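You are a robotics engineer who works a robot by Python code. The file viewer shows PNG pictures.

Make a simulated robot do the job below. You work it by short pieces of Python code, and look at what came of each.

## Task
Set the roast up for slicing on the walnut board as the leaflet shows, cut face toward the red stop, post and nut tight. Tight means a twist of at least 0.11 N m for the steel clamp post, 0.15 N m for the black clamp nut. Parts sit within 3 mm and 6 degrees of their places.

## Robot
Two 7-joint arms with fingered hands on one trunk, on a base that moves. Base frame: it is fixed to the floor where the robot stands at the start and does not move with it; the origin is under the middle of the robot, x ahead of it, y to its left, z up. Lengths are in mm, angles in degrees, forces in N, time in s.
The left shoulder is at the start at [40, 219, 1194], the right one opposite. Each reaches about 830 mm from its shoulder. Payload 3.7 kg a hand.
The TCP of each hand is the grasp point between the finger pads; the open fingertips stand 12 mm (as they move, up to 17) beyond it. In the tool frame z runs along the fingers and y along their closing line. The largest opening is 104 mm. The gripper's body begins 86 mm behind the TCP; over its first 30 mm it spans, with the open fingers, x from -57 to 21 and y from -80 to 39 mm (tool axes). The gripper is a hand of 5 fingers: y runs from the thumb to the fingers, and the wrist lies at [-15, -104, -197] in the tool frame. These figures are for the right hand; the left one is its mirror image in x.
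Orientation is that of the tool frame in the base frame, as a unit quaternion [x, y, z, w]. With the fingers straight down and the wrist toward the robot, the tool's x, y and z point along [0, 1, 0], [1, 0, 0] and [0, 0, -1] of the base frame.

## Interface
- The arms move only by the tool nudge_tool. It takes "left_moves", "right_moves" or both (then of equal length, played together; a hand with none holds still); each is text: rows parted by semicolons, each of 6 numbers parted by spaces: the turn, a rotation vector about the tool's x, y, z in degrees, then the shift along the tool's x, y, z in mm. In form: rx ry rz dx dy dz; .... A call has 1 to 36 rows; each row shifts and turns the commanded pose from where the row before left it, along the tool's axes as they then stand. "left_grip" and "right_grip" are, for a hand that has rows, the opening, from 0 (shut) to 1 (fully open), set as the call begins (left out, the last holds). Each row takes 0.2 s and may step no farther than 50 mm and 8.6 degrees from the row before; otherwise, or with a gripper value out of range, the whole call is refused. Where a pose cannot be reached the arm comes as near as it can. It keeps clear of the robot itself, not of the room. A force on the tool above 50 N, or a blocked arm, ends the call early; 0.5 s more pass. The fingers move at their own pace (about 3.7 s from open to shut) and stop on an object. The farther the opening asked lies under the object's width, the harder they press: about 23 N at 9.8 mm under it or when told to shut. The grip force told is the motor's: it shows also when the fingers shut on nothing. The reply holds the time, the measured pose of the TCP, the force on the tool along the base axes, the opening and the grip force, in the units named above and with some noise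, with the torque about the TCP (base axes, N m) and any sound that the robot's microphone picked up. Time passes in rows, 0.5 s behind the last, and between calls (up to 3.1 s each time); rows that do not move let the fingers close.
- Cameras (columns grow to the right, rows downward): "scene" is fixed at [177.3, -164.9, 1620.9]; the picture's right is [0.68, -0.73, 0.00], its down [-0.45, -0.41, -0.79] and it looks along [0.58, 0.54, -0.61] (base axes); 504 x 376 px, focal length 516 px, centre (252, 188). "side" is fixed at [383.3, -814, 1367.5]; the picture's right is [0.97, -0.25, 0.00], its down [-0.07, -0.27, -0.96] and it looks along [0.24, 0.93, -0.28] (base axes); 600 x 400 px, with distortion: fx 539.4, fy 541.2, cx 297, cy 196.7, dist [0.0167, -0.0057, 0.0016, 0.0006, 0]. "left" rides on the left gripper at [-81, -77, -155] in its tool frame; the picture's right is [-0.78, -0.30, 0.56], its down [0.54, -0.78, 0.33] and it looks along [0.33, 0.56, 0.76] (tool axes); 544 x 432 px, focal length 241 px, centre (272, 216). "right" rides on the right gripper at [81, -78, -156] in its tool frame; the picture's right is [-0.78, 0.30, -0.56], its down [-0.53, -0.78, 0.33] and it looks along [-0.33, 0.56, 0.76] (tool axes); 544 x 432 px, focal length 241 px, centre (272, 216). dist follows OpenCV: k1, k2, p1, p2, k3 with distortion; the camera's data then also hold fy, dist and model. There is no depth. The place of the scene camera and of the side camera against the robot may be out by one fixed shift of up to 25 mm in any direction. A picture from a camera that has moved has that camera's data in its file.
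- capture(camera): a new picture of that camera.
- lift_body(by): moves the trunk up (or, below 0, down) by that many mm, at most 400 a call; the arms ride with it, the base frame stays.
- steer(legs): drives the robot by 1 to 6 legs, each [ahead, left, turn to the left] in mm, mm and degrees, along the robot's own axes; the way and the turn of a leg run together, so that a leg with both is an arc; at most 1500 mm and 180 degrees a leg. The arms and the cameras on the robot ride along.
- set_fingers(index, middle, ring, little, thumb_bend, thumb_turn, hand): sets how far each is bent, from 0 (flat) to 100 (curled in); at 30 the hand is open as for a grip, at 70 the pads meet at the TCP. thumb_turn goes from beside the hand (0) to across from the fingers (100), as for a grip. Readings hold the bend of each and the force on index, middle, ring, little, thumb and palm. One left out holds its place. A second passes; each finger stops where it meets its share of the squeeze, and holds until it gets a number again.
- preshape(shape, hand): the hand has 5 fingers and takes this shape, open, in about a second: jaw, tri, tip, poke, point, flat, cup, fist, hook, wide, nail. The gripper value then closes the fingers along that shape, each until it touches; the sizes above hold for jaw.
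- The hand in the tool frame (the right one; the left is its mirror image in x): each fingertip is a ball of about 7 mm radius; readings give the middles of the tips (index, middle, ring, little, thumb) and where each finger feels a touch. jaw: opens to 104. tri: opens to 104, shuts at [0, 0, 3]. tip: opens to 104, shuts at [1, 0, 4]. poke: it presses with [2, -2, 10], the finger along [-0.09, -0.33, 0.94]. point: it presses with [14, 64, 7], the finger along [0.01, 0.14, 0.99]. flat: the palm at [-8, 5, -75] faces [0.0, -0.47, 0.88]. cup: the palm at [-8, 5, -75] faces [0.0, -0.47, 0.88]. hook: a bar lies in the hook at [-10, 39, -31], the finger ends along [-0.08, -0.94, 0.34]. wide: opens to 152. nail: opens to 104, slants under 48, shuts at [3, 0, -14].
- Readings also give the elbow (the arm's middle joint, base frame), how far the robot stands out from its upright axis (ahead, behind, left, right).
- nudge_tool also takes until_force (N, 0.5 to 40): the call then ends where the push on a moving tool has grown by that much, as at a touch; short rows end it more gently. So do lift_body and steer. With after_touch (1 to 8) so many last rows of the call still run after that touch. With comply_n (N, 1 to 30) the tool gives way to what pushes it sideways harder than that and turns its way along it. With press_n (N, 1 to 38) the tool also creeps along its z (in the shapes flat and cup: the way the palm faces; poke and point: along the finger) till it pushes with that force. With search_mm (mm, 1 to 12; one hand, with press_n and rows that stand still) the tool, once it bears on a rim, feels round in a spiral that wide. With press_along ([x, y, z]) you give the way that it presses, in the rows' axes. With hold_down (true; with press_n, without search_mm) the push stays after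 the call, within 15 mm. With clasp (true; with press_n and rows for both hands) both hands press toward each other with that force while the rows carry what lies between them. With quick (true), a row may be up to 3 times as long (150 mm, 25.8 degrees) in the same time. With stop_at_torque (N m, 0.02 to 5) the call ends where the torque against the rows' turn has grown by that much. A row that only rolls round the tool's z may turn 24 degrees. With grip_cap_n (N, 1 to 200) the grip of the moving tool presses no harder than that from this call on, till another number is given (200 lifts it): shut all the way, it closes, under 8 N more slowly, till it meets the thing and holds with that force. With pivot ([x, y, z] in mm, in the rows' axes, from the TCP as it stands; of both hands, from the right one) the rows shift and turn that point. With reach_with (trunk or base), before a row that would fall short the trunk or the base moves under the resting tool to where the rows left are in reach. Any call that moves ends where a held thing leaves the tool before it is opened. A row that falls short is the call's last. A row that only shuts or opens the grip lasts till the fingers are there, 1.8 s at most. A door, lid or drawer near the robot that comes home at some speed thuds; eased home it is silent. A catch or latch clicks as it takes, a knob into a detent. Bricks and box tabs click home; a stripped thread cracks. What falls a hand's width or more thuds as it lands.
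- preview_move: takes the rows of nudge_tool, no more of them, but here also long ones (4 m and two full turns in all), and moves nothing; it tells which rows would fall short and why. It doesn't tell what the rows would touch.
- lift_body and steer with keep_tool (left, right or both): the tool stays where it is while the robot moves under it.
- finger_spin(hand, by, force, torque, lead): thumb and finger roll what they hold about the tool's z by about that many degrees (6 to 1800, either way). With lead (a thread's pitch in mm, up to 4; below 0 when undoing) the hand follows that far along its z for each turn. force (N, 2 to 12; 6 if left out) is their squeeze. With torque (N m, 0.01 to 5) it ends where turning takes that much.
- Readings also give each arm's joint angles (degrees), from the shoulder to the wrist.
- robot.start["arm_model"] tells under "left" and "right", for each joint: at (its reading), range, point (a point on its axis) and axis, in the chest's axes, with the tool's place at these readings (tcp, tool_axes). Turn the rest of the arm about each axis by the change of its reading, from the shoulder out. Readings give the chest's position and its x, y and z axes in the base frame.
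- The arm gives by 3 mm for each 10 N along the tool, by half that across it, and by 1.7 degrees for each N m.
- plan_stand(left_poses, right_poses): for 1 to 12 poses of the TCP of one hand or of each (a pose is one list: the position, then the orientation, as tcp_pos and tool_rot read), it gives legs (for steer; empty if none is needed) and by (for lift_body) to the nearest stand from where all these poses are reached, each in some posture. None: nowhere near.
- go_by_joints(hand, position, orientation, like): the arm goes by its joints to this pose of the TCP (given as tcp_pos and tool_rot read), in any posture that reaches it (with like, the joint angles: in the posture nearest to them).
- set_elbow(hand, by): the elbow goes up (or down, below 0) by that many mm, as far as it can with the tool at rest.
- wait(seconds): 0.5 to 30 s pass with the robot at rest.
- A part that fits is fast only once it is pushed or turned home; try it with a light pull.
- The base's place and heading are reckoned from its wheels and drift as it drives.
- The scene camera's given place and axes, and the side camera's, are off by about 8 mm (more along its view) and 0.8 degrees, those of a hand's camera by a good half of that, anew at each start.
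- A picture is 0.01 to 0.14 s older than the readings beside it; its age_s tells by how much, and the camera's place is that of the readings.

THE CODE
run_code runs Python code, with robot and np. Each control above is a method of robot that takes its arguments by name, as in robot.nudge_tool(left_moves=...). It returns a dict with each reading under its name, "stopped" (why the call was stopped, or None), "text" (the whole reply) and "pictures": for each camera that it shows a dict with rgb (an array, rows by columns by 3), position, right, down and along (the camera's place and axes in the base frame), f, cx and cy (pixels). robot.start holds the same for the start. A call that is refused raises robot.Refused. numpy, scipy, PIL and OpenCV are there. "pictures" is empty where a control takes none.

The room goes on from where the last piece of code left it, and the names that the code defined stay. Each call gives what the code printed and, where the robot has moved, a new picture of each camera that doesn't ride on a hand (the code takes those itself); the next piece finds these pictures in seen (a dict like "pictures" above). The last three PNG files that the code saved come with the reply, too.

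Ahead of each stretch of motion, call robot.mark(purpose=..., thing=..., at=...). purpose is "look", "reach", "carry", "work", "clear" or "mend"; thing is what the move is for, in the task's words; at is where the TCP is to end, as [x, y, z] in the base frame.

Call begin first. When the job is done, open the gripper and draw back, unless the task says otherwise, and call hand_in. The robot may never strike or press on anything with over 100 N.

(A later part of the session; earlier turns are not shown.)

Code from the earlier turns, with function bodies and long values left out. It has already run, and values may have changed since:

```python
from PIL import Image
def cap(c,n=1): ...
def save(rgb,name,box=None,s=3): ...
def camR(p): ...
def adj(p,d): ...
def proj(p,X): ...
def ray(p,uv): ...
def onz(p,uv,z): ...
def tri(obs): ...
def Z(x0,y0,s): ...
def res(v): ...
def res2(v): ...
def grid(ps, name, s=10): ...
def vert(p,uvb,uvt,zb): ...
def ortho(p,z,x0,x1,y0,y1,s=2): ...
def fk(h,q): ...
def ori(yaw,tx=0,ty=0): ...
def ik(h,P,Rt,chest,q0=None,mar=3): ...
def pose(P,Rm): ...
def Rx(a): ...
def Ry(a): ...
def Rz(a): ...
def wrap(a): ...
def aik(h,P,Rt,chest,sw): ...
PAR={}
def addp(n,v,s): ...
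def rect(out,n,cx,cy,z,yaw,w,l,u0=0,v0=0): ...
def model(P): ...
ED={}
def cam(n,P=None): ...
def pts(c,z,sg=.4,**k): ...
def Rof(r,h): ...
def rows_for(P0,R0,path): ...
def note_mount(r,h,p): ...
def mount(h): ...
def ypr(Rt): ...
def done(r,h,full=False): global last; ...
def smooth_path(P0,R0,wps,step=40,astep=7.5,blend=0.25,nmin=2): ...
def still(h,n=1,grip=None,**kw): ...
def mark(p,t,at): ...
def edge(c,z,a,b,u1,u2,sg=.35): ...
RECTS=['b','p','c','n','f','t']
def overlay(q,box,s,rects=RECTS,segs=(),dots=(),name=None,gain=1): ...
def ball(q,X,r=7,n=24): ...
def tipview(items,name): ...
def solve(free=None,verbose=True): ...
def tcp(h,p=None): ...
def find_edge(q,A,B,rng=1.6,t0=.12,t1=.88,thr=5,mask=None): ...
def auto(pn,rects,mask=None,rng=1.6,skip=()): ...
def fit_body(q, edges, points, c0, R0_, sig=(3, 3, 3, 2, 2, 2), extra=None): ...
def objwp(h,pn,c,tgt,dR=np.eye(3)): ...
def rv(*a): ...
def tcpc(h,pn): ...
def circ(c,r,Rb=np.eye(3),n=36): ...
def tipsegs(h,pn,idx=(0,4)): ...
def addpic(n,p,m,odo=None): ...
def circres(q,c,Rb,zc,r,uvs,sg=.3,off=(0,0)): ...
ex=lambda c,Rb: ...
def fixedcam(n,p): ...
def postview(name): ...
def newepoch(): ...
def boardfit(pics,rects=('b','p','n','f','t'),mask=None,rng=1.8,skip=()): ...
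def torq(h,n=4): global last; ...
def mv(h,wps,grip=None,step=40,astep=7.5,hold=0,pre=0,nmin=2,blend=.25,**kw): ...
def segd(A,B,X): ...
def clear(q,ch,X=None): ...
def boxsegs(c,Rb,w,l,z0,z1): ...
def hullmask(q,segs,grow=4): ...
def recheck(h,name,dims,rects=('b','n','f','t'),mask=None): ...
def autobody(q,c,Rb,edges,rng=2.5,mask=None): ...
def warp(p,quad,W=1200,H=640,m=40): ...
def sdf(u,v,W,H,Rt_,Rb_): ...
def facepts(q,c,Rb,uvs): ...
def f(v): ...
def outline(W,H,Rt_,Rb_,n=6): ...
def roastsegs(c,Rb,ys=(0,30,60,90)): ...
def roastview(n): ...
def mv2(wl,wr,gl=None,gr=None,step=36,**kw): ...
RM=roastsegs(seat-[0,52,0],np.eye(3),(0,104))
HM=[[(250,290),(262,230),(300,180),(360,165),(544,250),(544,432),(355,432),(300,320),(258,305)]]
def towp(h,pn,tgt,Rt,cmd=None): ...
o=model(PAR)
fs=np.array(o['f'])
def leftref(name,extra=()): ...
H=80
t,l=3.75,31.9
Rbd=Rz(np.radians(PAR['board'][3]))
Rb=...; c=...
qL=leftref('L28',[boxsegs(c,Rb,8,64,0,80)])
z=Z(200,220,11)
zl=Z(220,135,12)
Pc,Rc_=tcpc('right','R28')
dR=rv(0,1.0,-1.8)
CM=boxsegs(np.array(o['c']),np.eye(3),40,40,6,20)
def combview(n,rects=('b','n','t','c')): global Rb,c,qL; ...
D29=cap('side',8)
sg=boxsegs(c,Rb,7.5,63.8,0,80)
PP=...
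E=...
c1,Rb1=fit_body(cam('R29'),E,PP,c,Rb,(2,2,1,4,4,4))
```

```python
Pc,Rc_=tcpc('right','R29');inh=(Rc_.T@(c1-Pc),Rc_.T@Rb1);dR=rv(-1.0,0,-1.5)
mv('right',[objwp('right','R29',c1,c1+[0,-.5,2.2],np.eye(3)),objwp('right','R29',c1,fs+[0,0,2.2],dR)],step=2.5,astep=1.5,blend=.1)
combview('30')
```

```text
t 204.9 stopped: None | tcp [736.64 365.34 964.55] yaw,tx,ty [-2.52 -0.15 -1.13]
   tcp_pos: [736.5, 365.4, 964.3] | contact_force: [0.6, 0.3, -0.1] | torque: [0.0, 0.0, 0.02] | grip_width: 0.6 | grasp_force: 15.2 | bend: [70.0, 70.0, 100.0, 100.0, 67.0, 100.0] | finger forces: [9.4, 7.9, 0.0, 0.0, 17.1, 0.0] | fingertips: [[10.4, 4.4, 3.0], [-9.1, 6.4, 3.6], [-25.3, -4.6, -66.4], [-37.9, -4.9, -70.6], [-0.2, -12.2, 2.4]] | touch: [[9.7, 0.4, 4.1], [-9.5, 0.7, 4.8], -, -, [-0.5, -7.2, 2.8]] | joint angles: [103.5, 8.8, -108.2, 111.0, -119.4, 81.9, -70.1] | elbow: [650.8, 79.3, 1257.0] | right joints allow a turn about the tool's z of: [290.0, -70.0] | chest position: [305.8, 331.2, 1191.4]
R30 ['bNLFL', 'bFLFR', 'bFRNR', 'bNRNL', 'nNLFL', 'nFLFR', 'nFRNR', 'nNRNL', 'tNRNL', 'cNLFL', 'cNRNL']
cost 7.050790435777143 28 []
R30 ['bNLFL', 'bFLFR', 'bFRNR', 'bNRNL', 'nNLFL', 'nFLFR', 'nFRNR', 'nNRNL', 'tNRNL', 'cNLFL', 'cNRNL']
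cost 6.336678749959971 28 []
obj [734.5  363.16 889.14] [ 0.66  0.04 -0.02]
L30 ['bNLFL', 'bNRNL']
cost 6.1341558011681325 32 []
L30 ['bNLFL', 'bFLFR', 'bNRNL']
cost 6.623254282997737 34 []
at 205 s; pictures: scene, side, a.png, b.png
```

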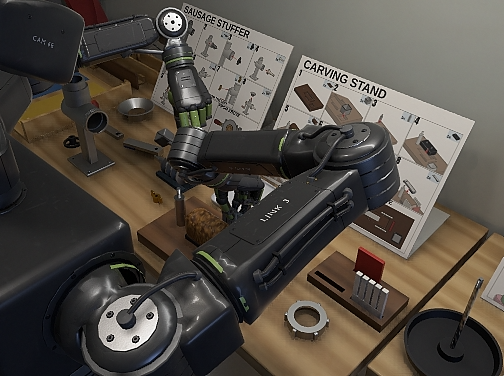

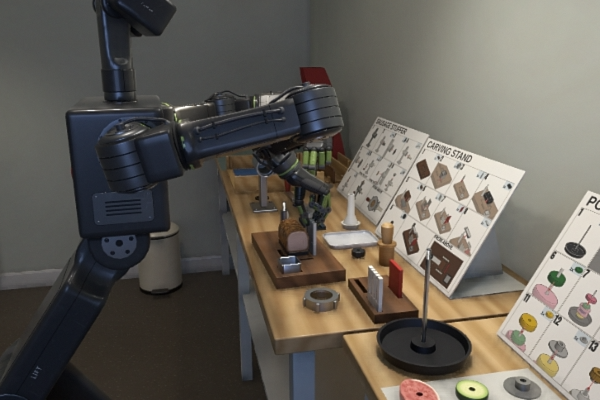

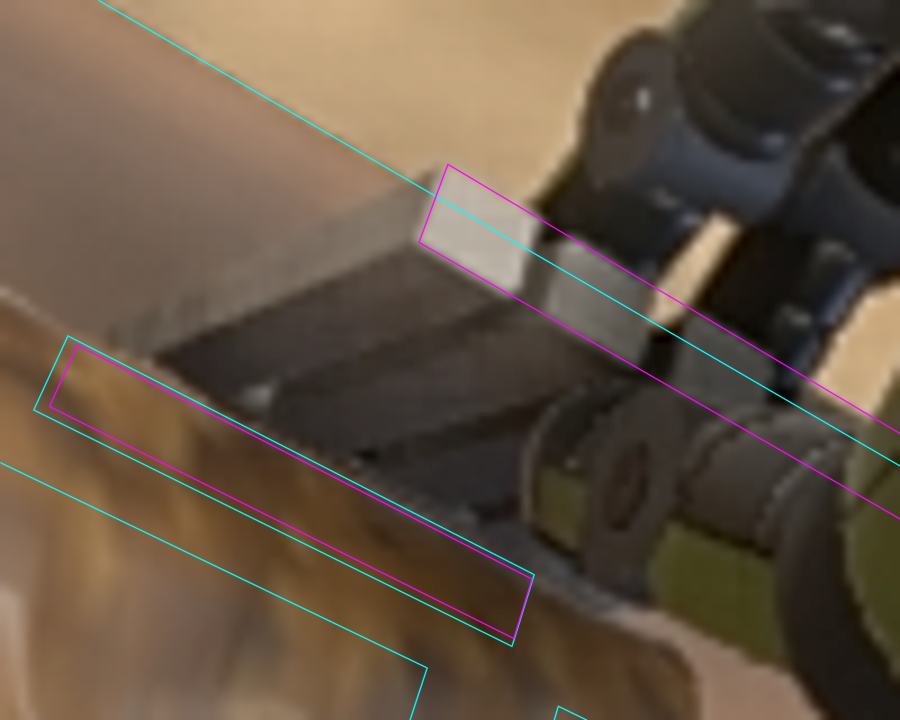

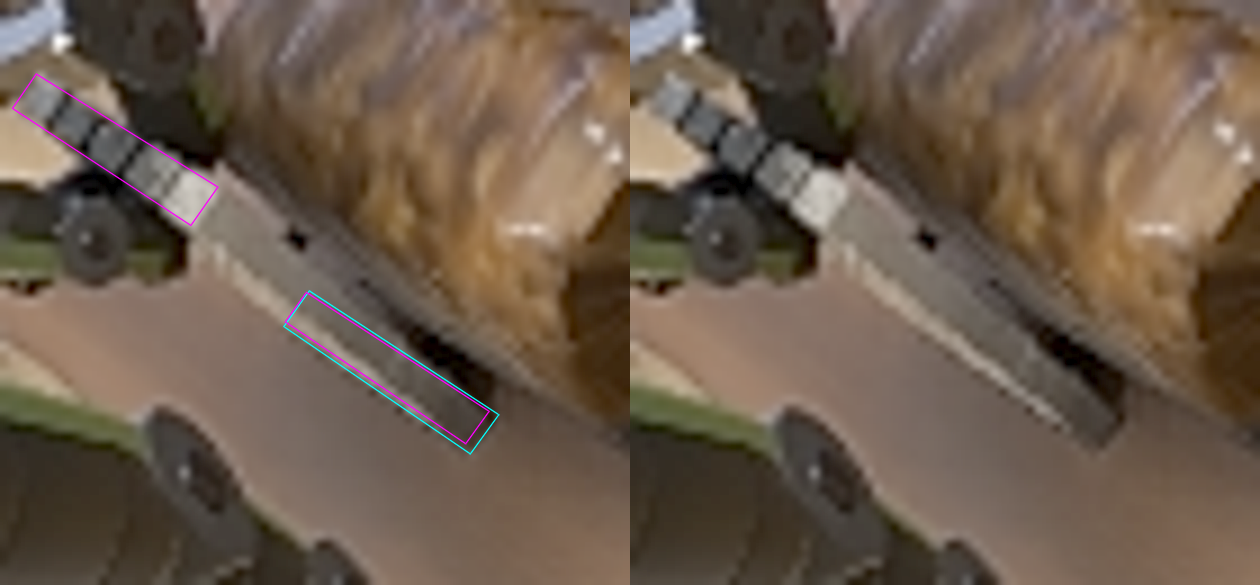

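```python
mv('right',[objwp('right','R30',c,c+[-.6,-.2,-.5]),objwp('right','R30',c,c+[-.7,-.3,-18])],step=3,until_force=3,blend=.05)
combview('31')
```

```text
t 207.0 stopped: stopped in row 8 (right hand): the force on the tool changed by as much as was asked; the commanded pose now lies on the row's line, as far along as the tool got | tcp [736.46 363.95 951.29] yaw,tx,ty [-2.32 -0.14 -1.24]
   tcp_pos: [736.8, 363.8, 951.5] | contact_force: [2.1, -0.6, -0.7] | torque: [0.03, 0.01, 0.03] | grip_width: 1.3 | grasp_force: 16.2 | bend: [70.0, 70.0, 100.0, 100.0, 68.0, 100.0] | finger forces: [7.9, 9.0, 0.1, 0.0, 18.2, 0.0] | fingertips: [[7.1, 5.6, 4.2], [-9.1, 6.4, 3.6], [-25.3, -4.6, -66.4], [-37.9, -4.9, -70.6], [0.6, -11.1, 3.4]] | touch: [[6.3, 1.5, 3.9], [-10.4, 1.9, 4.5], -, -, [-0.2, -7.1, 2.7]] | joint angles: [102.1, 8.6, -109.5, 110.9, -121.2, 81.3, -69.2] | elbow: [654.7, 80.5, 1253.6] | right joints allow a turn about the tool's z of: [290.0, -70.0] | chest position: [306.1, 331.2, 1191.4] | stopped in row 8 (right hand): the force on the tool changed by as much as was asked; the commanded pose now lies on the row's line, as far along as the tool got
R31 ['bNLFL', 'bFLFR', 'bFRNR', 'bNRNL', 'nNLFL', 'nFLFR', 'nFRNR', 'nNRNL', 'tNRNL', 'cNLFL', 'cNRNL']
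cost 5.991371375003574 28 []
R31 ['bNLFL', 'bFLFR', 'bFRNR', 'bNRNL', 'nNLFL', 'nFLFR', 'nFRNR', 'nNRNL', 'tNRNL', 'cNLFL', 'cNRNL']
cost 5.963763824098089 28 []
obj [734.37 362.7  875.6 ] [0.67 0.06 0.16]
L31 ['bNLFL', 'bFLFR', 'bNRNL']
cost 6.456229146783058 34 []
L31 ['bNLFL', 'bFLFR', 'bNRNL']
cost 6.796784391674886 34 []
at 207 s; pictures: scene, side, a.png, b.png
```

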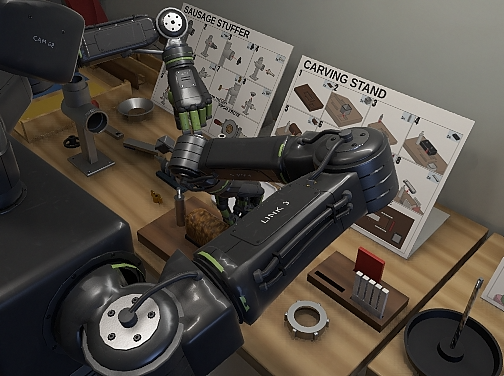

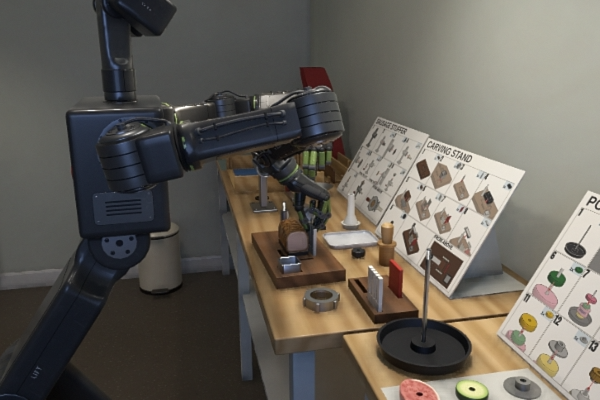

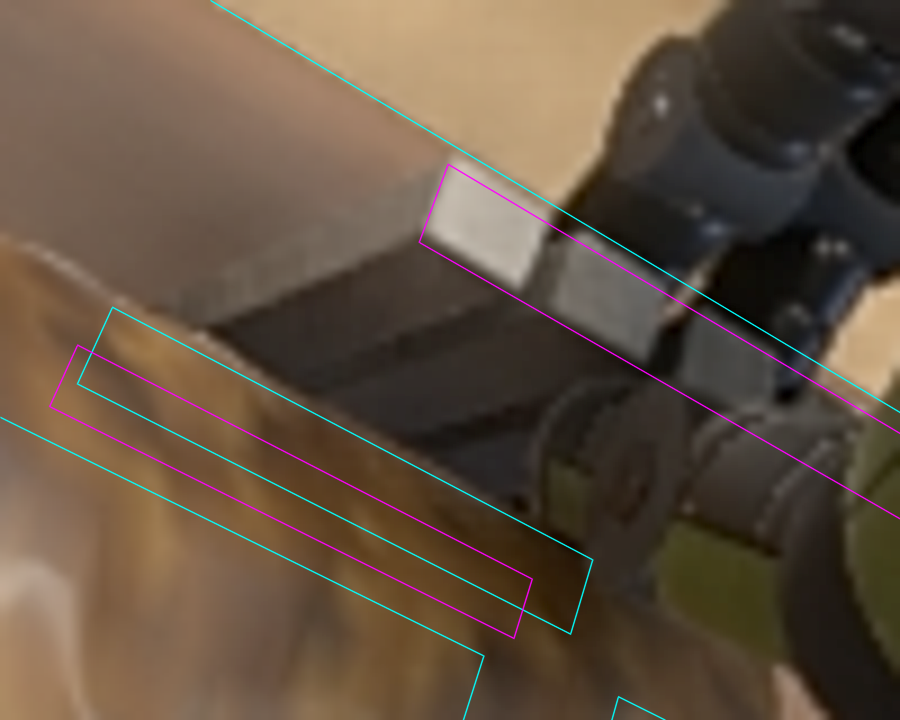

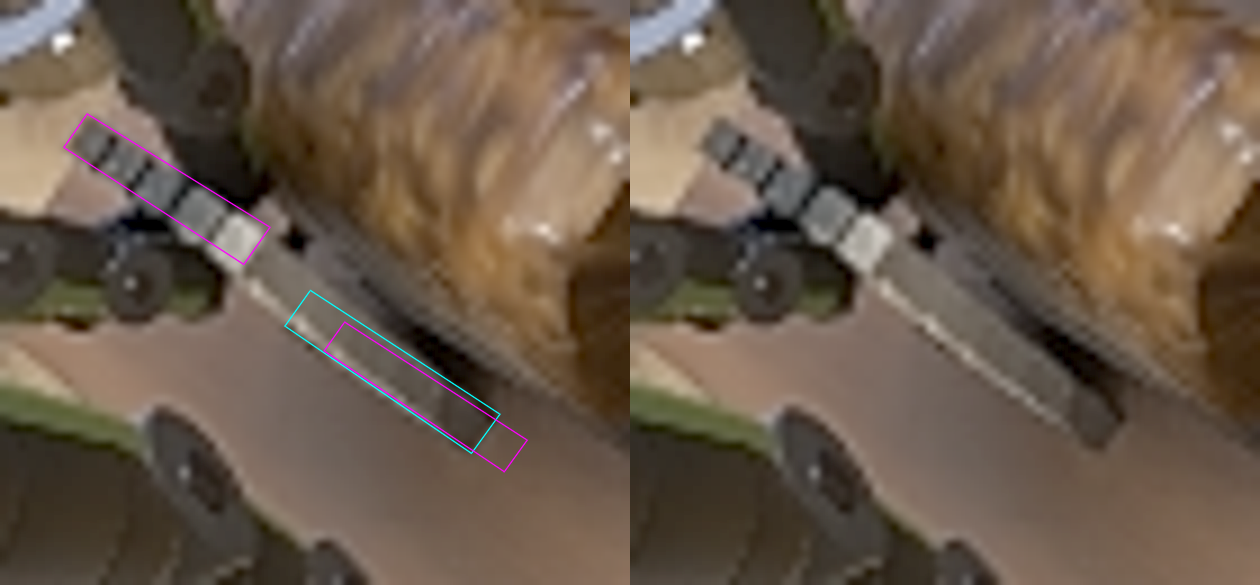

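```python
P,Rt=tcp('right');cx,cy,cz,cyaw=PAR['comb2']
mark('clear','first white comb',P+[2,0,40])
mv('right',[(P+[1.8,0,.5],Rt)],grip=14,step=2,hold=1)
mark('reach','second white comb',[cx,cy,cz-4]);P,Rt=tcp('right')
mv('right',[(P+[0,0,55],Rt),([cx-5,cy+30,1005],ori(cyaw)),([cx+.8,cy,cz+22],ori(cyaw))],step=32,blend=.2,hold=1)
R32=cap('right',6);addpic('R32',R32,'mR');auto('R32',('b','rk'),HM,2.2);solve(free=['eR32']);print(tcpc('right','R32')[0],PAR['comb2'])
overlay(cam('R32'),(130,180,330,330),6,RECTS+['rk','comb2','red'],name='a.png',gain=1.3)
sg=boxsegs(fs-[0,0,14],Rbd,7.5,63.8,14,80);FM=sg;qL=leftref('L32',[sg])
Image.fromarray(np.hstack([overlay(qL,(225,135,295,200),9,['f'],segs=sg,gain=1.5),overlay(qL,(225,135,295,200),9,[],gain=1.5)])).save('b.png')
```

```text
t 208.8 stopped: None | tcp [739.7  364.99 953.7 ] yaw,tx,ty [-2.44 -0.15 -1.16]
   tcp_pos: [740.3, 364.4, 953.9] | contact_force: [3.1, -0.1, 2.6] | torque: [-0.03, 0.02, 0.0] | grip_width: 15.2 | grasp_force: 0.1 | bend: [64.0, 64.0, 95.0, 96.0, 63.0, 100.0] | finger forces: [0.0, 0.0, 0.0, 0.0, 3.6, 0.0] | fingertips: [[7.8, 14.8, 3.8], [-9.9, 14.0, 3.5], [-25.0, -6.8, -56.1], [-36.0, -7.9, -62.0], [-0.6, -16.5, 2.8]] | touch: [-, -, -, -, [3.4, -21.8, 7.8]] | joint angles: [102.2, 8.5, -109.3, 110.3, -121.0, 81.3, -69.6] | elbow: [655.2, 81.2, 1252.0] | right joints allow a turn about the tool's z of: [290.0, -70.0] | chest position: [306.1, 330.0, 1191.8]
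t 212.6 stopped: None | tcp [779.29  80.76 968.16] yaw,tx,ty [-3.23 -0.02 -0.33]
   tcp_pos: [780.7, 80.2, 968.4] | contact_force: [0.0, -0.4, 0.7] | torque: [0.0, -0.02, -0.02] | grip_width: 14.1 | grasp_force: 0.1 | bend: [64.0, 64.0, 95.0, 96.0, 64.0, 100.0] | finger forces: [0.1, 0.0, 0.0, 0.0, 0.1, 0.0] | fingertips: [[7.8, 14.8, 3.8], [-9.9, 14.0, 3.5], [-25.0, -6.8, -56.1], [-36.0, -7.9, -62.0], [0.5, -14.4, 3.0]] | joint angles: [107.4, 61.2, -115.8, 121.9, -125.3, 62.9, -105.0] | elbow: [504.4, -156.8, 1237.3] | right joints allow a turn about the tool's z of: [310.0, -40.0] | chest position: [304.6, 329.7, 1191.6]
R32 ['bFRNR', 'rkNLFL', 'rkFLFR', 'rkNRNL']
eR32 [ 0.38 -1.06  0.65  0.07 -0.14 -0.07] +- [0.34 0.29 0.35 0.06 0.06 0.07]
cost 8.206680712711956 42 []
[779.27  81.7  967.82] [780.71  81.05 945.7   -3.3 ]
L32 ['bNLFL', 'bFLFR', 'bNRNL']
cost 8.660008145275107 48 []
L32 ['bNLFL', 'bFLFR', 'bNRNL']
cost 8.987767434416646 48 []
at 213 s; pictures: scene, side, a.png, b.png
```

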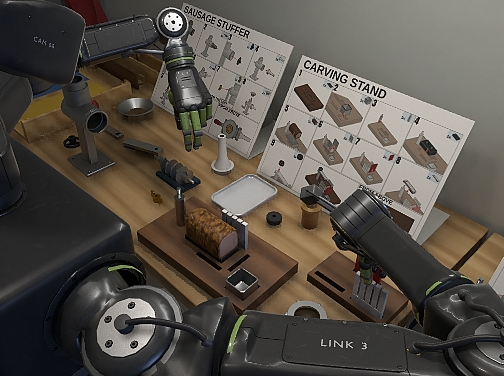

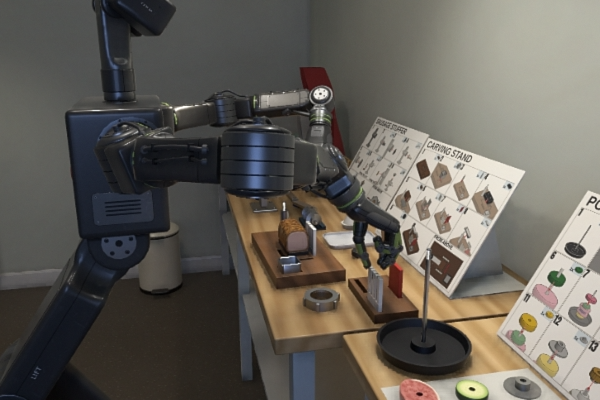

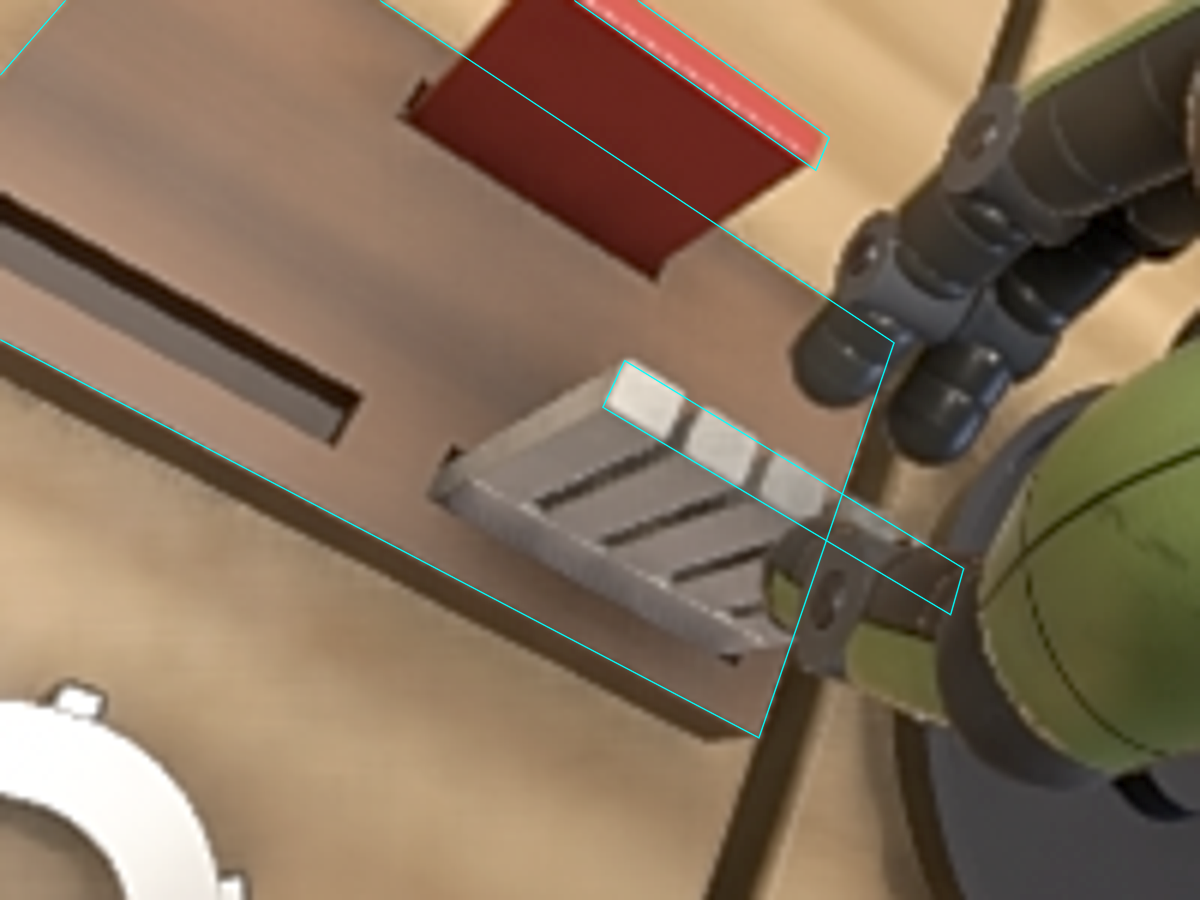

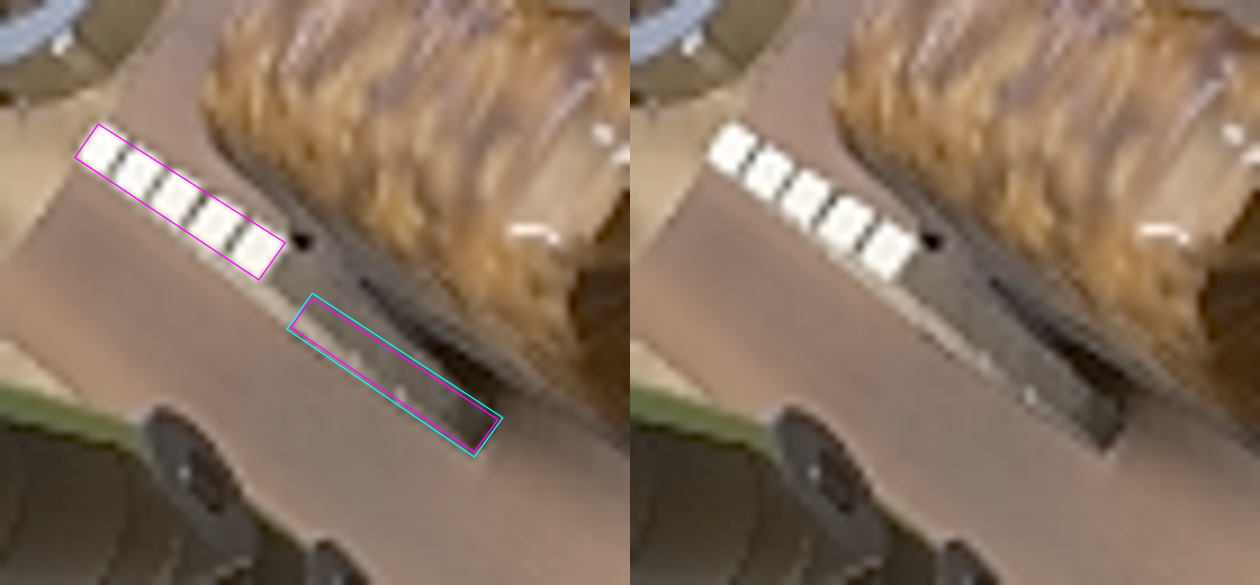

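```python
Rk=Rz(np.radians(cyaw));g=np.array([cx,cy-.5,cz])+Rk@[1.5,-6.8,-3.3]
mv('right',[towp('right','R32',g+[0,0,14],ori(cyaw),[cx+.8,cy,cz+22]),towp('right','R32',g,ori(cyaw),[cx+.8,cy,cz+22])],step=8,grip=24)
still('right',1,grip=0,grip_cap_n=16)
R33=cap('right',6);addpic('R33',R33,'mR');auto('R33',('b','rk'),HM,2.2);solve(free=['eR33'],verbose=False)
P,Rt=tcp('right');Pc,Rc_=tcpc('right','R33');print(Pc,g)
inh=(Rc_.T@(np.array([cx,cy-.5,cz-H])-Pc),Rc_.T@Rk);ns=np.array(o['n'])
Rn=Rbd@inh[1].T;tg=ns+[-1,0,14]-Rn@inh[0]
mark('carry','second white comb',tg-[0,0,28])
mv('right',[(P+[0,0,95],Rt),(tg+[-8,-15,62],Rn),(tg,Rn)],step=28,blend=.22,hold=2)
c,Rb=recheck('right','R34',(12,66,0,80),rects=('b','n','t','c'),mask=[RM,CM,FM])
sg=boxsegs(c,Rb,7.5,63.8,0,80);qL=leftref('L34',[sg,FM])
overlay(cam('R34'),(190,210,320,320),9,[],name='a.png',gain=1.3);overlay(cam('R34'),(0,0,544,432),2,segs=sg,name='b.png')
D34=cap('side',8)
Image.fromarray(np.hstack([overlay(qL,(250,95,320,155),12,[],gain=1.5),overlay(fixedcam('D',D34),(262,200,297,260),12,['n'],segs=sg,gain=1.5)])).save('c.png')
```

```text
t 214.1 stopped: None | tcp [781.05  74.   942.59] yaw,tx,ty [-3.3  -0.24  0.03]
   tcp_pos: [781.6, 73.3, 942.9] | contact_force: [0.6, 0.4, -0.4] | torque: [-0.03, -0.04, 0.0] | grip_width: 22.9 | grasp_force: 0.0 | bend: [61.0, 60.0, 95.0, 96.0, 61.0, 100.0] | finger forces: [0.0, 0.0, 0.0, 0.1, 0.0, 0.0] | fingertips: [[8.3, 18.8, 4.1], [-9.3, 18.4, 4.2], [-25.0, -6.8, -56.1], [-36.0, -7.9, -62.0], [0.6, -19.7, 3.3]] | joint angles: [103.7, 62.0, -116.9, 120.6, -129.8, 59.7, -103.9] | elbow: [503.6, -162.0, 1222.5] | right joints allow a turn about the tool's z of: [310.0, -40.0] | chest position: [304.6, 329.7, 1191.6]
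t 215.6 stopped: None | tcp [780.85  73.97 942.3 ] yaw,tx,ty [-3.29 -0.29  0.07]
   tcp_pos: [781.4, 73.3, 942.6] | contact_force: [-0.1, -0.1, 0.6] | mean force: [0.09, -0.03, -0.01] | torque: [-0.02, -0.03, -0.01] | grip_width: 2.9 | grasp_force: 16.6 | bend: [70.0, 70.0, 99.0, 100.0, 67.0, 100.0] | finger forces: [7.1, 7.2, 0.1, 0.0, 14.1, 0.0] | fingertips: [[7.9, 7.1, 3.8], [-8.7, 7.2, 3.7], [-25.4, -7.6, -60.8], [-35.8, -7.2, -65.9], [0.0, -10.1, 2.7]] | touch: [[8.1, 3.0, 4.1], [-9.6, 1.7, 4.1], -, -, [0.8, -4.9, 2.3]] | joint angles: [103.6, 62.0, -116.9, 120.6, -129.9, 59.7, -103.8] | elbow: [502.5, -160.2, 1220.6] | right joints allow a turn about the tool's z of: [310.0, -40.0] | chest position: [304.7, 329.7, 1191.6]
R33 ['bFRNR', 'rkNLFL', 'rkFLFR', 'rkNRNL']
cost 10.238150204503803 56 []
[781.33  73.82 941.84] [781.81  73.68 942.4 ]
t 220.5 stopped: None | tcp [662.28 356.61 979.8 ] yaw,tx,ty [-0.3  -0.12 -0.15]
   tcp_pos: [662.9, 356.6, 980.2] | contact_force: [0.0, 0.6, -0.9] | mean force: [0.01, -0.1, -0.48] | torque: [0.02, 0.01, 0.01] | grip_width: 2.9 | grasp_force: 16.1 | bend: [69.0, 70.0, 100.0, 100.0, 67.0, 100.0] | finger forces: [7.4, 7.8, 0.0, 0.1, 15.6, 0.0] | fingertips: [[7.9, 7.1, 3.8], [-8.7, 7.2, 3.7], [-25.1, -4.3, -65.4], [-37.2, -6.3, -69.5], [0.0, -9.3, 1.8]] | touch: [[8.3, 2.8, 3.9], [-8.8, 3.4, 4.2], -, -, [0.1, -4.8, 2.8]] | joint angles: [108.8, 8.1, -107.8, 125.9, -116.7, 85.3, -58.0] | elbow: [644.0, 82.1, 1287.5] | right joints allow a turn about the tool's z of: [290.0, -70.0] | chest position: [305.2, 330.9, 1191.0]
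R34 ['bNLFL', 'bFLFR', 'bFRNR', 'bNRNL', 'nNRNL', 'cNLFL', 'cNRNL']
cost 21.77000937599146 20 []
R34 ['bNLFL', 'bFLFR', 'bFRNR', 'bNRNL', 'nNRNL', 'cNLFL', 'cNRNL']
cost 24.590291386553847 20 []
obj [660.76 362.91 903.09] [-0.2   0.22 -0.38]
L34 ['bNLFL', 'bFLFR', 'bNRNL']
cost 25.34115475420701 26 []
L34 ['bNLFL', 'bFLFR', 'bNRNL']
cost 25.37238636304795 26 []
at 221 s; pictures: scene, side, a.png, b.png, c.png
```

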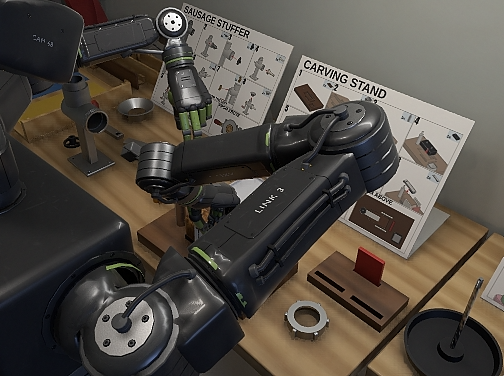

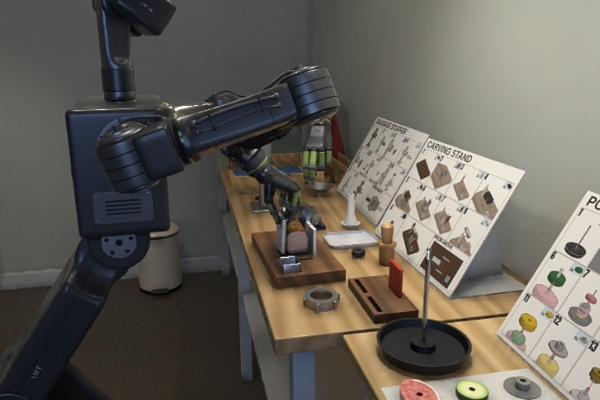

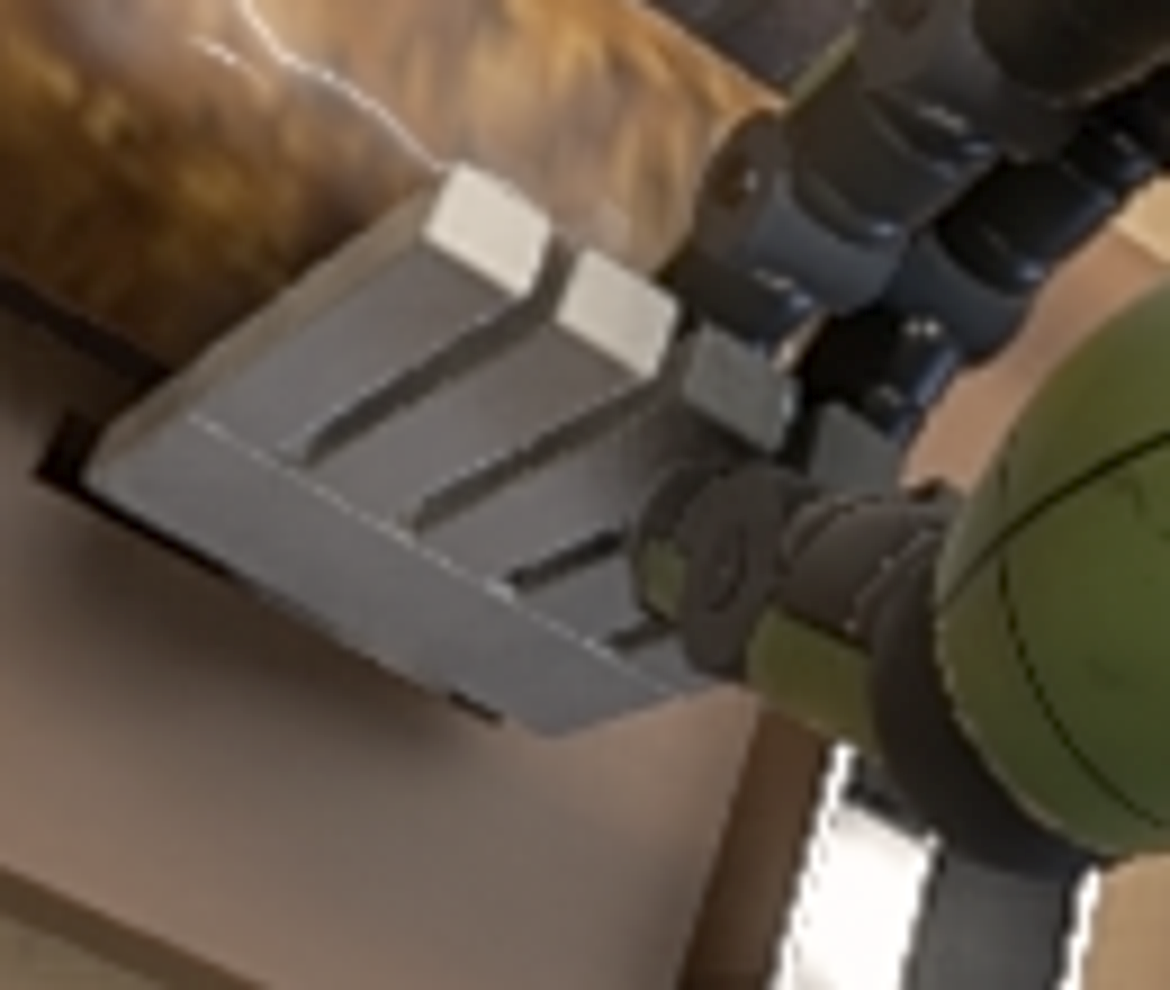

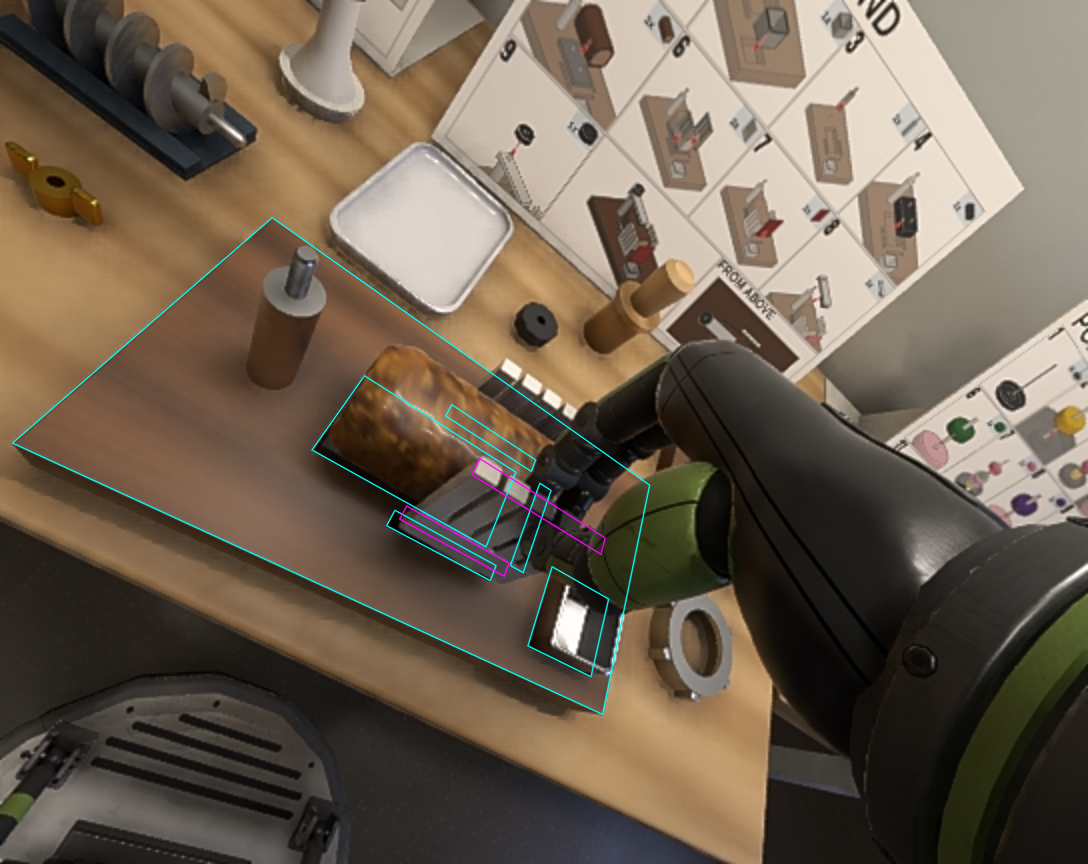

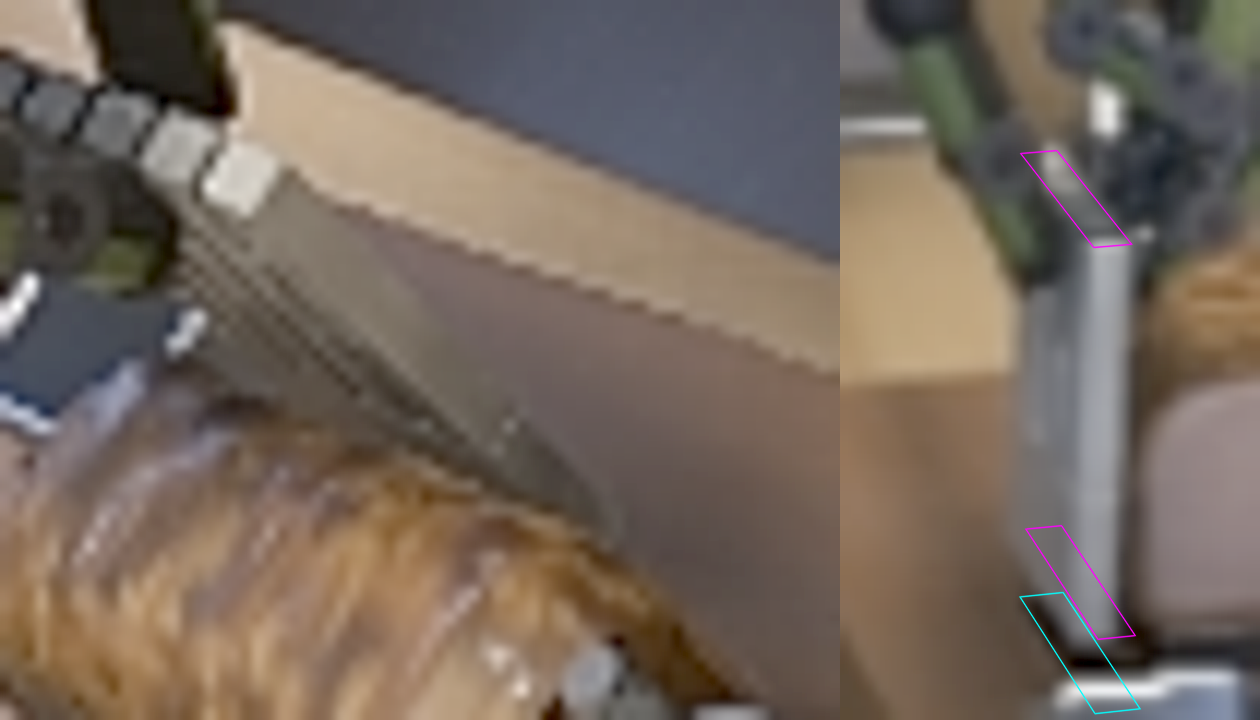

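```python
del ED[('R34','nNR','nNL')];z=Z(190,210,9);zl=Z(250,95,12)
pts('R34',z,nNL=(28,472),nFL=(69,406),nNR=(497,726))
solve(free=['board','eR34','eL34']);o=model(PAR);ns=np.array(o['n']);Rbd=Rz(np.radians(PAR['board'][3]));qL=cam('L34')
Pc,Rc_=tcpc('right','R34');c=Pc+Rc_@inh[0];Rb=Rc_@inh[1]
PP=[((t,l,H),z(459,159)),((-t,l,H),z(420,234)),((-t,l,0),z(77,482)),((-t,-l,0),z(546,742)),((-t,l,H),zl(283,160),qL),((t,l,H),zl(245,221),qL),((-t,l,0),zl(628,510),qL)]
E=[((-t,l,H),(-t,-l,H),z(523,300),z(777,455)),((t,l,H),(t,-l,H),z(553,220),z(797,381)),((t,l,H),(t,l,0),z(400,207),z(150,394)),((-t,-l,H),(-t,-l,0),z(580,732),z(715,688)),((-t,l,0),(-t,-l,0),z(110,499),z(480,706)),((-t,l,H),(-t,l,0),zl(400,272),zl(590,468),qL),((-t,l,H),(-t,-l,H),zl(190,118),zl(20,57),qL)]
c1,Rb1=fit_body(cam('R34'),E,PP,c,Rb,(4,2,.8,4,5,4));print(ns)
```

```text
board [697.16 383.72 887.98  -0.14] +- [0.47 0.47 0.14 0.1 ]
eR34 [-0.01 -0.22  0.17 -0.04 -0.    0.  ] +- [0.37 0.39 0.32 0.07 0.07 0.07]
eL34 [ 0.87  1.02  0.21  0.02 -0.04 -0.02] +- [0.39 0.39 0.42 0.06 0.07 0.08]
cost 4.679411349363139 40 []
fit [655.87 362.7  903.52] rot [-0.39  4.35 -0.98] sd [0.17 0.21 0.24 0.18 0.16 0.23] res [ 1.2  -0.1  -1.31 -0.4  -0.93 -0.99  0.48  0.51 -0.59  0.4  -1.   -0.69  1.01  0.63 -0.99  0.81  1.03 -0.26 -0.54 -0.03  1.2   0.34 -0.51 -0.85 -0.1  -1.56
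  0.76  0.98 -1.16 -0.19  0.46 -0.05  0.82 -0.15]
[660.04 363.69 887.98]
at 221 s; pictures: none, as the robot has not moved
```

```python
inh=(Rc_.T@(c1-Pc),Rc_.T@Rb1);dR=Rbd@Rb1.T
mv('right',[objwp('right','R34',c1,ns+[0,0,2.8],dR)],step=5,astep=2,hold=1)
def plateauto(pn,c,Rb,t,l,H,sig=(2,1.5,.4,2,3,3),mask=None):
    q=cam(pn);ed=[((-t,l,H),(-t,-l*.1,H)),((t,l,H),(t,l*.3,H)),((t,l,H),(t,l,H*.3)),((-t,-l,H*.45),(-t,-l,0)),((-t,l,0),(-t,-l,0)),((t,l,H),(-t,l,H))]
    c0,R0_=c,Rb
    for it in range(2):
        E=autobody(q,c,Rb,ed,2 if it==0 else 1.2,mask);c,Rb=fit_body(q,E,[],c0,R0_,sig)
    return c,Rb
c,Rb=recheck('right','R35',(12,66,0,80),rects=('b','t','c'),mask=[RM,CM,FM])
c1,Rb1=plateauto('R35',c,Rb,t,l,H);print(ns)
Image.fromarray(np.hstack([overlay(cam('R35'),(190,220,290,305),7,['n'],segs=boxsegs(c,Rb,7.5,63.8,0,80),gain=1.3),overlay(cam('R35'),(190,220,290,305),7,[],gain=1.3)])).save('a.png')
```

```text
t 221.7 stopped: None | tcp [660.15 357.25 965.73] yaw,tx,ty [ 0.39 -4.49  0.23]
   tcp_pos: [660.2, 357.0, 966.2] | contact_force: [0.3, -0.2, -0.5] | torque: [0.0, 0.02, 0.01] | grip_width: 2.9 | grasp_force: 16.1 | bend: [69.0, 70.0, 100.0, 100.0, 67.0, 100.0] | finger forces: [7.3, 7.7, 0.1, 0.0, 15.5, 0.0] | fingertips: [[7.9, 7.1, 3.8], [-8.7, 7.2, 3.7], [-25.1, -4.3, -65.4], [-37.2, -6.3, -69.5], [0.0, -9.3, 1.8]] | touch: [[7.5, 2.9, 3.8], [-9.9, 3.3, 4.3], -, -, [-0.6, -5.0, 3.4]] | joint angles: [107.5, 5.8, -111.0, 128.3, -123.4, 87.6, -52.5] | elbow: [645.4, 95.6, 1280.5] | right joints allow a turn about the tool's z of: [260.0, -90.0] | chest position: [305.2, 330.9, 1191.0]
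R35 ['bNLFL', 'bFLFR', 'bFRNR', 'bNRNL', 'cNLFL', 'cNRNL']
cost 1.7456470859563267 18 []
R35 ['bNLFL', 'bFLFR', 'bFRNR', 'bNRNL', 'cNLFL', 'cNRNL']
cost 1.9000653732682629 18 []
obj [659.88 363.34 890.  ] [-0.06 -0.07 -0.31]
fit [659.95 363.28 889.97] rot [-0.04 -0.05 -0.21] sd [0.29 0.44 0.39 0.31 0.24 0.42] res [ 0.33  0.5  -0.65 -0.38 -0.08 -0.72  0.17  0.39 -0.11  0.36  0.17  0.19  0.03 -0.04 -0.07  0.01  0.01  0.03]
fit [659.93 363.3  889.97] rot [-0.01 -0.05 -0.24] sd [0.29 0.44 0.39 0.31 0.25 0.42] res [ 0.36  0.49 -0.66 -0.42 -0.17 -0.64  0.17  0.35 -0.08  0.33  0.2   0.19  0.02 -0.02 -0.06  0.02  0.01  0.02]
[660.04 363.69 887.98]
at 222 s; pictures: scene, side, a.png
```

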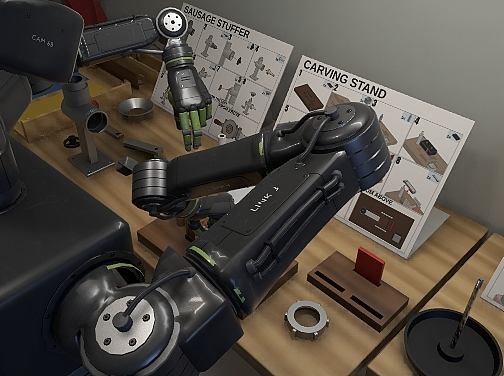

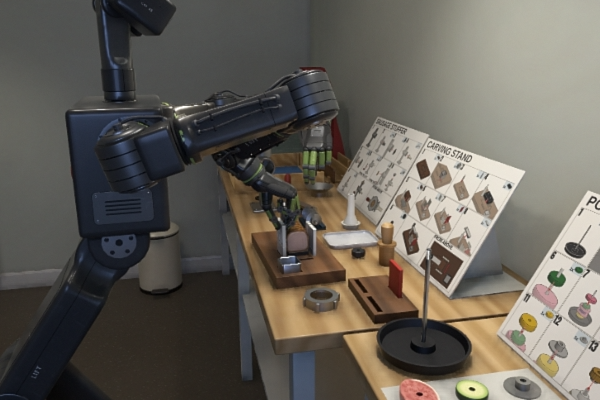

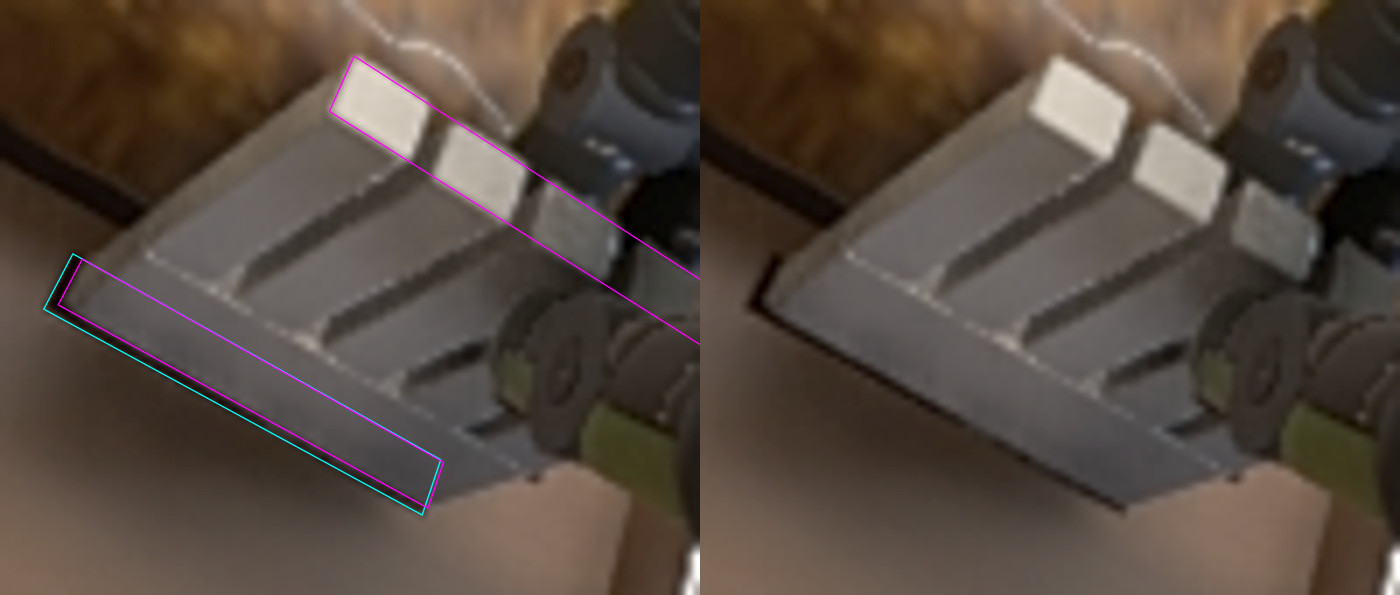

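```python
mv('right',[objwp('right','R35',c,c+[.1,.2,-1]),objwp('right','R35',c,c+[.1,.2,-19])],step=3,until_force=3,blend=.05)
c,Rb=recheck('right','R36',(12,66,0,80),rects=('b','t','c'),mask=[RM,CM,FM])
Image.fromarray(np.hstack([overlay(cam('R36'),(190,220,290,305),7,['n'],segs=boxsegs(c,Rb,7.5,63.8,0,80),gain=1.3),overlay(cam('R36'),(190,220,290,305),7,[],gain=1.3)])).save('a.png')
```

```text
t 223.7 stopped: stopped in row 7 (right hand): the force on the tool changed by as much as was asked; the commanded pose now lies on the row's line, as far along as the tool got | tcp [659.98 357.81 952.49] yaw,tx,ty [ 0.41 -4.54  0.26]
   tcp_pos: [659.6, 358.0, 952.6] | contact_force: [0.1, 0.1, 0.3] | torque: [0.01, -0.02, 0.02] | grip_width: 2.9 | grasp_force: 16.2 | bend: [69.0, 70.0, 100.0, 100.0, 67.0, 100.0] | finger forces: [7.1, 8.2, 0.1, 0.1, 15.4, 0.0] | fingertips: [[7.9, 7.1, 3.8], [-8.7, 7.2, 3.7], [-25.1, -4.3, -65.4], [-37.2, -6.3, -69.5], [0.0, -9.3, 1.8]] | touch: [[7.7, 3.4, 3.7], [-8.6, 2.7, 5.0], -, -, [-0.3, -5.5, 3.6]] | joint angles: [105.9, 5.0, -112.7, 127.6, -125.5, 87.4, -51.6] | elbow: [648.7, 100.1, 1272.8] | right joints allow a turn about the tool's z of: [260.0, -90.0] | chest position: [305.1, 330.9, 1191.0] | stopped in row 7 (right hand): the force on the tool changed by as much as was asked; the commanded pose now lies on the row's line, as far along as the tool got
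R36 ['bNLFL', 'bFLFR', 'bNRNL', 'cNLFL', 'cNRNL']
cost 2.4702903521390565 16 []
R36 ['bNLFL', 'bFLFR', 'bNRNL', 'cNLFL', 'cNRNL']
cost 2.427993154012278 16 []
obj [660.5  364.46 876.85] [ 0.02 -0.18 -0.28]
at 224 s; pictures: scene, side, a.png
```

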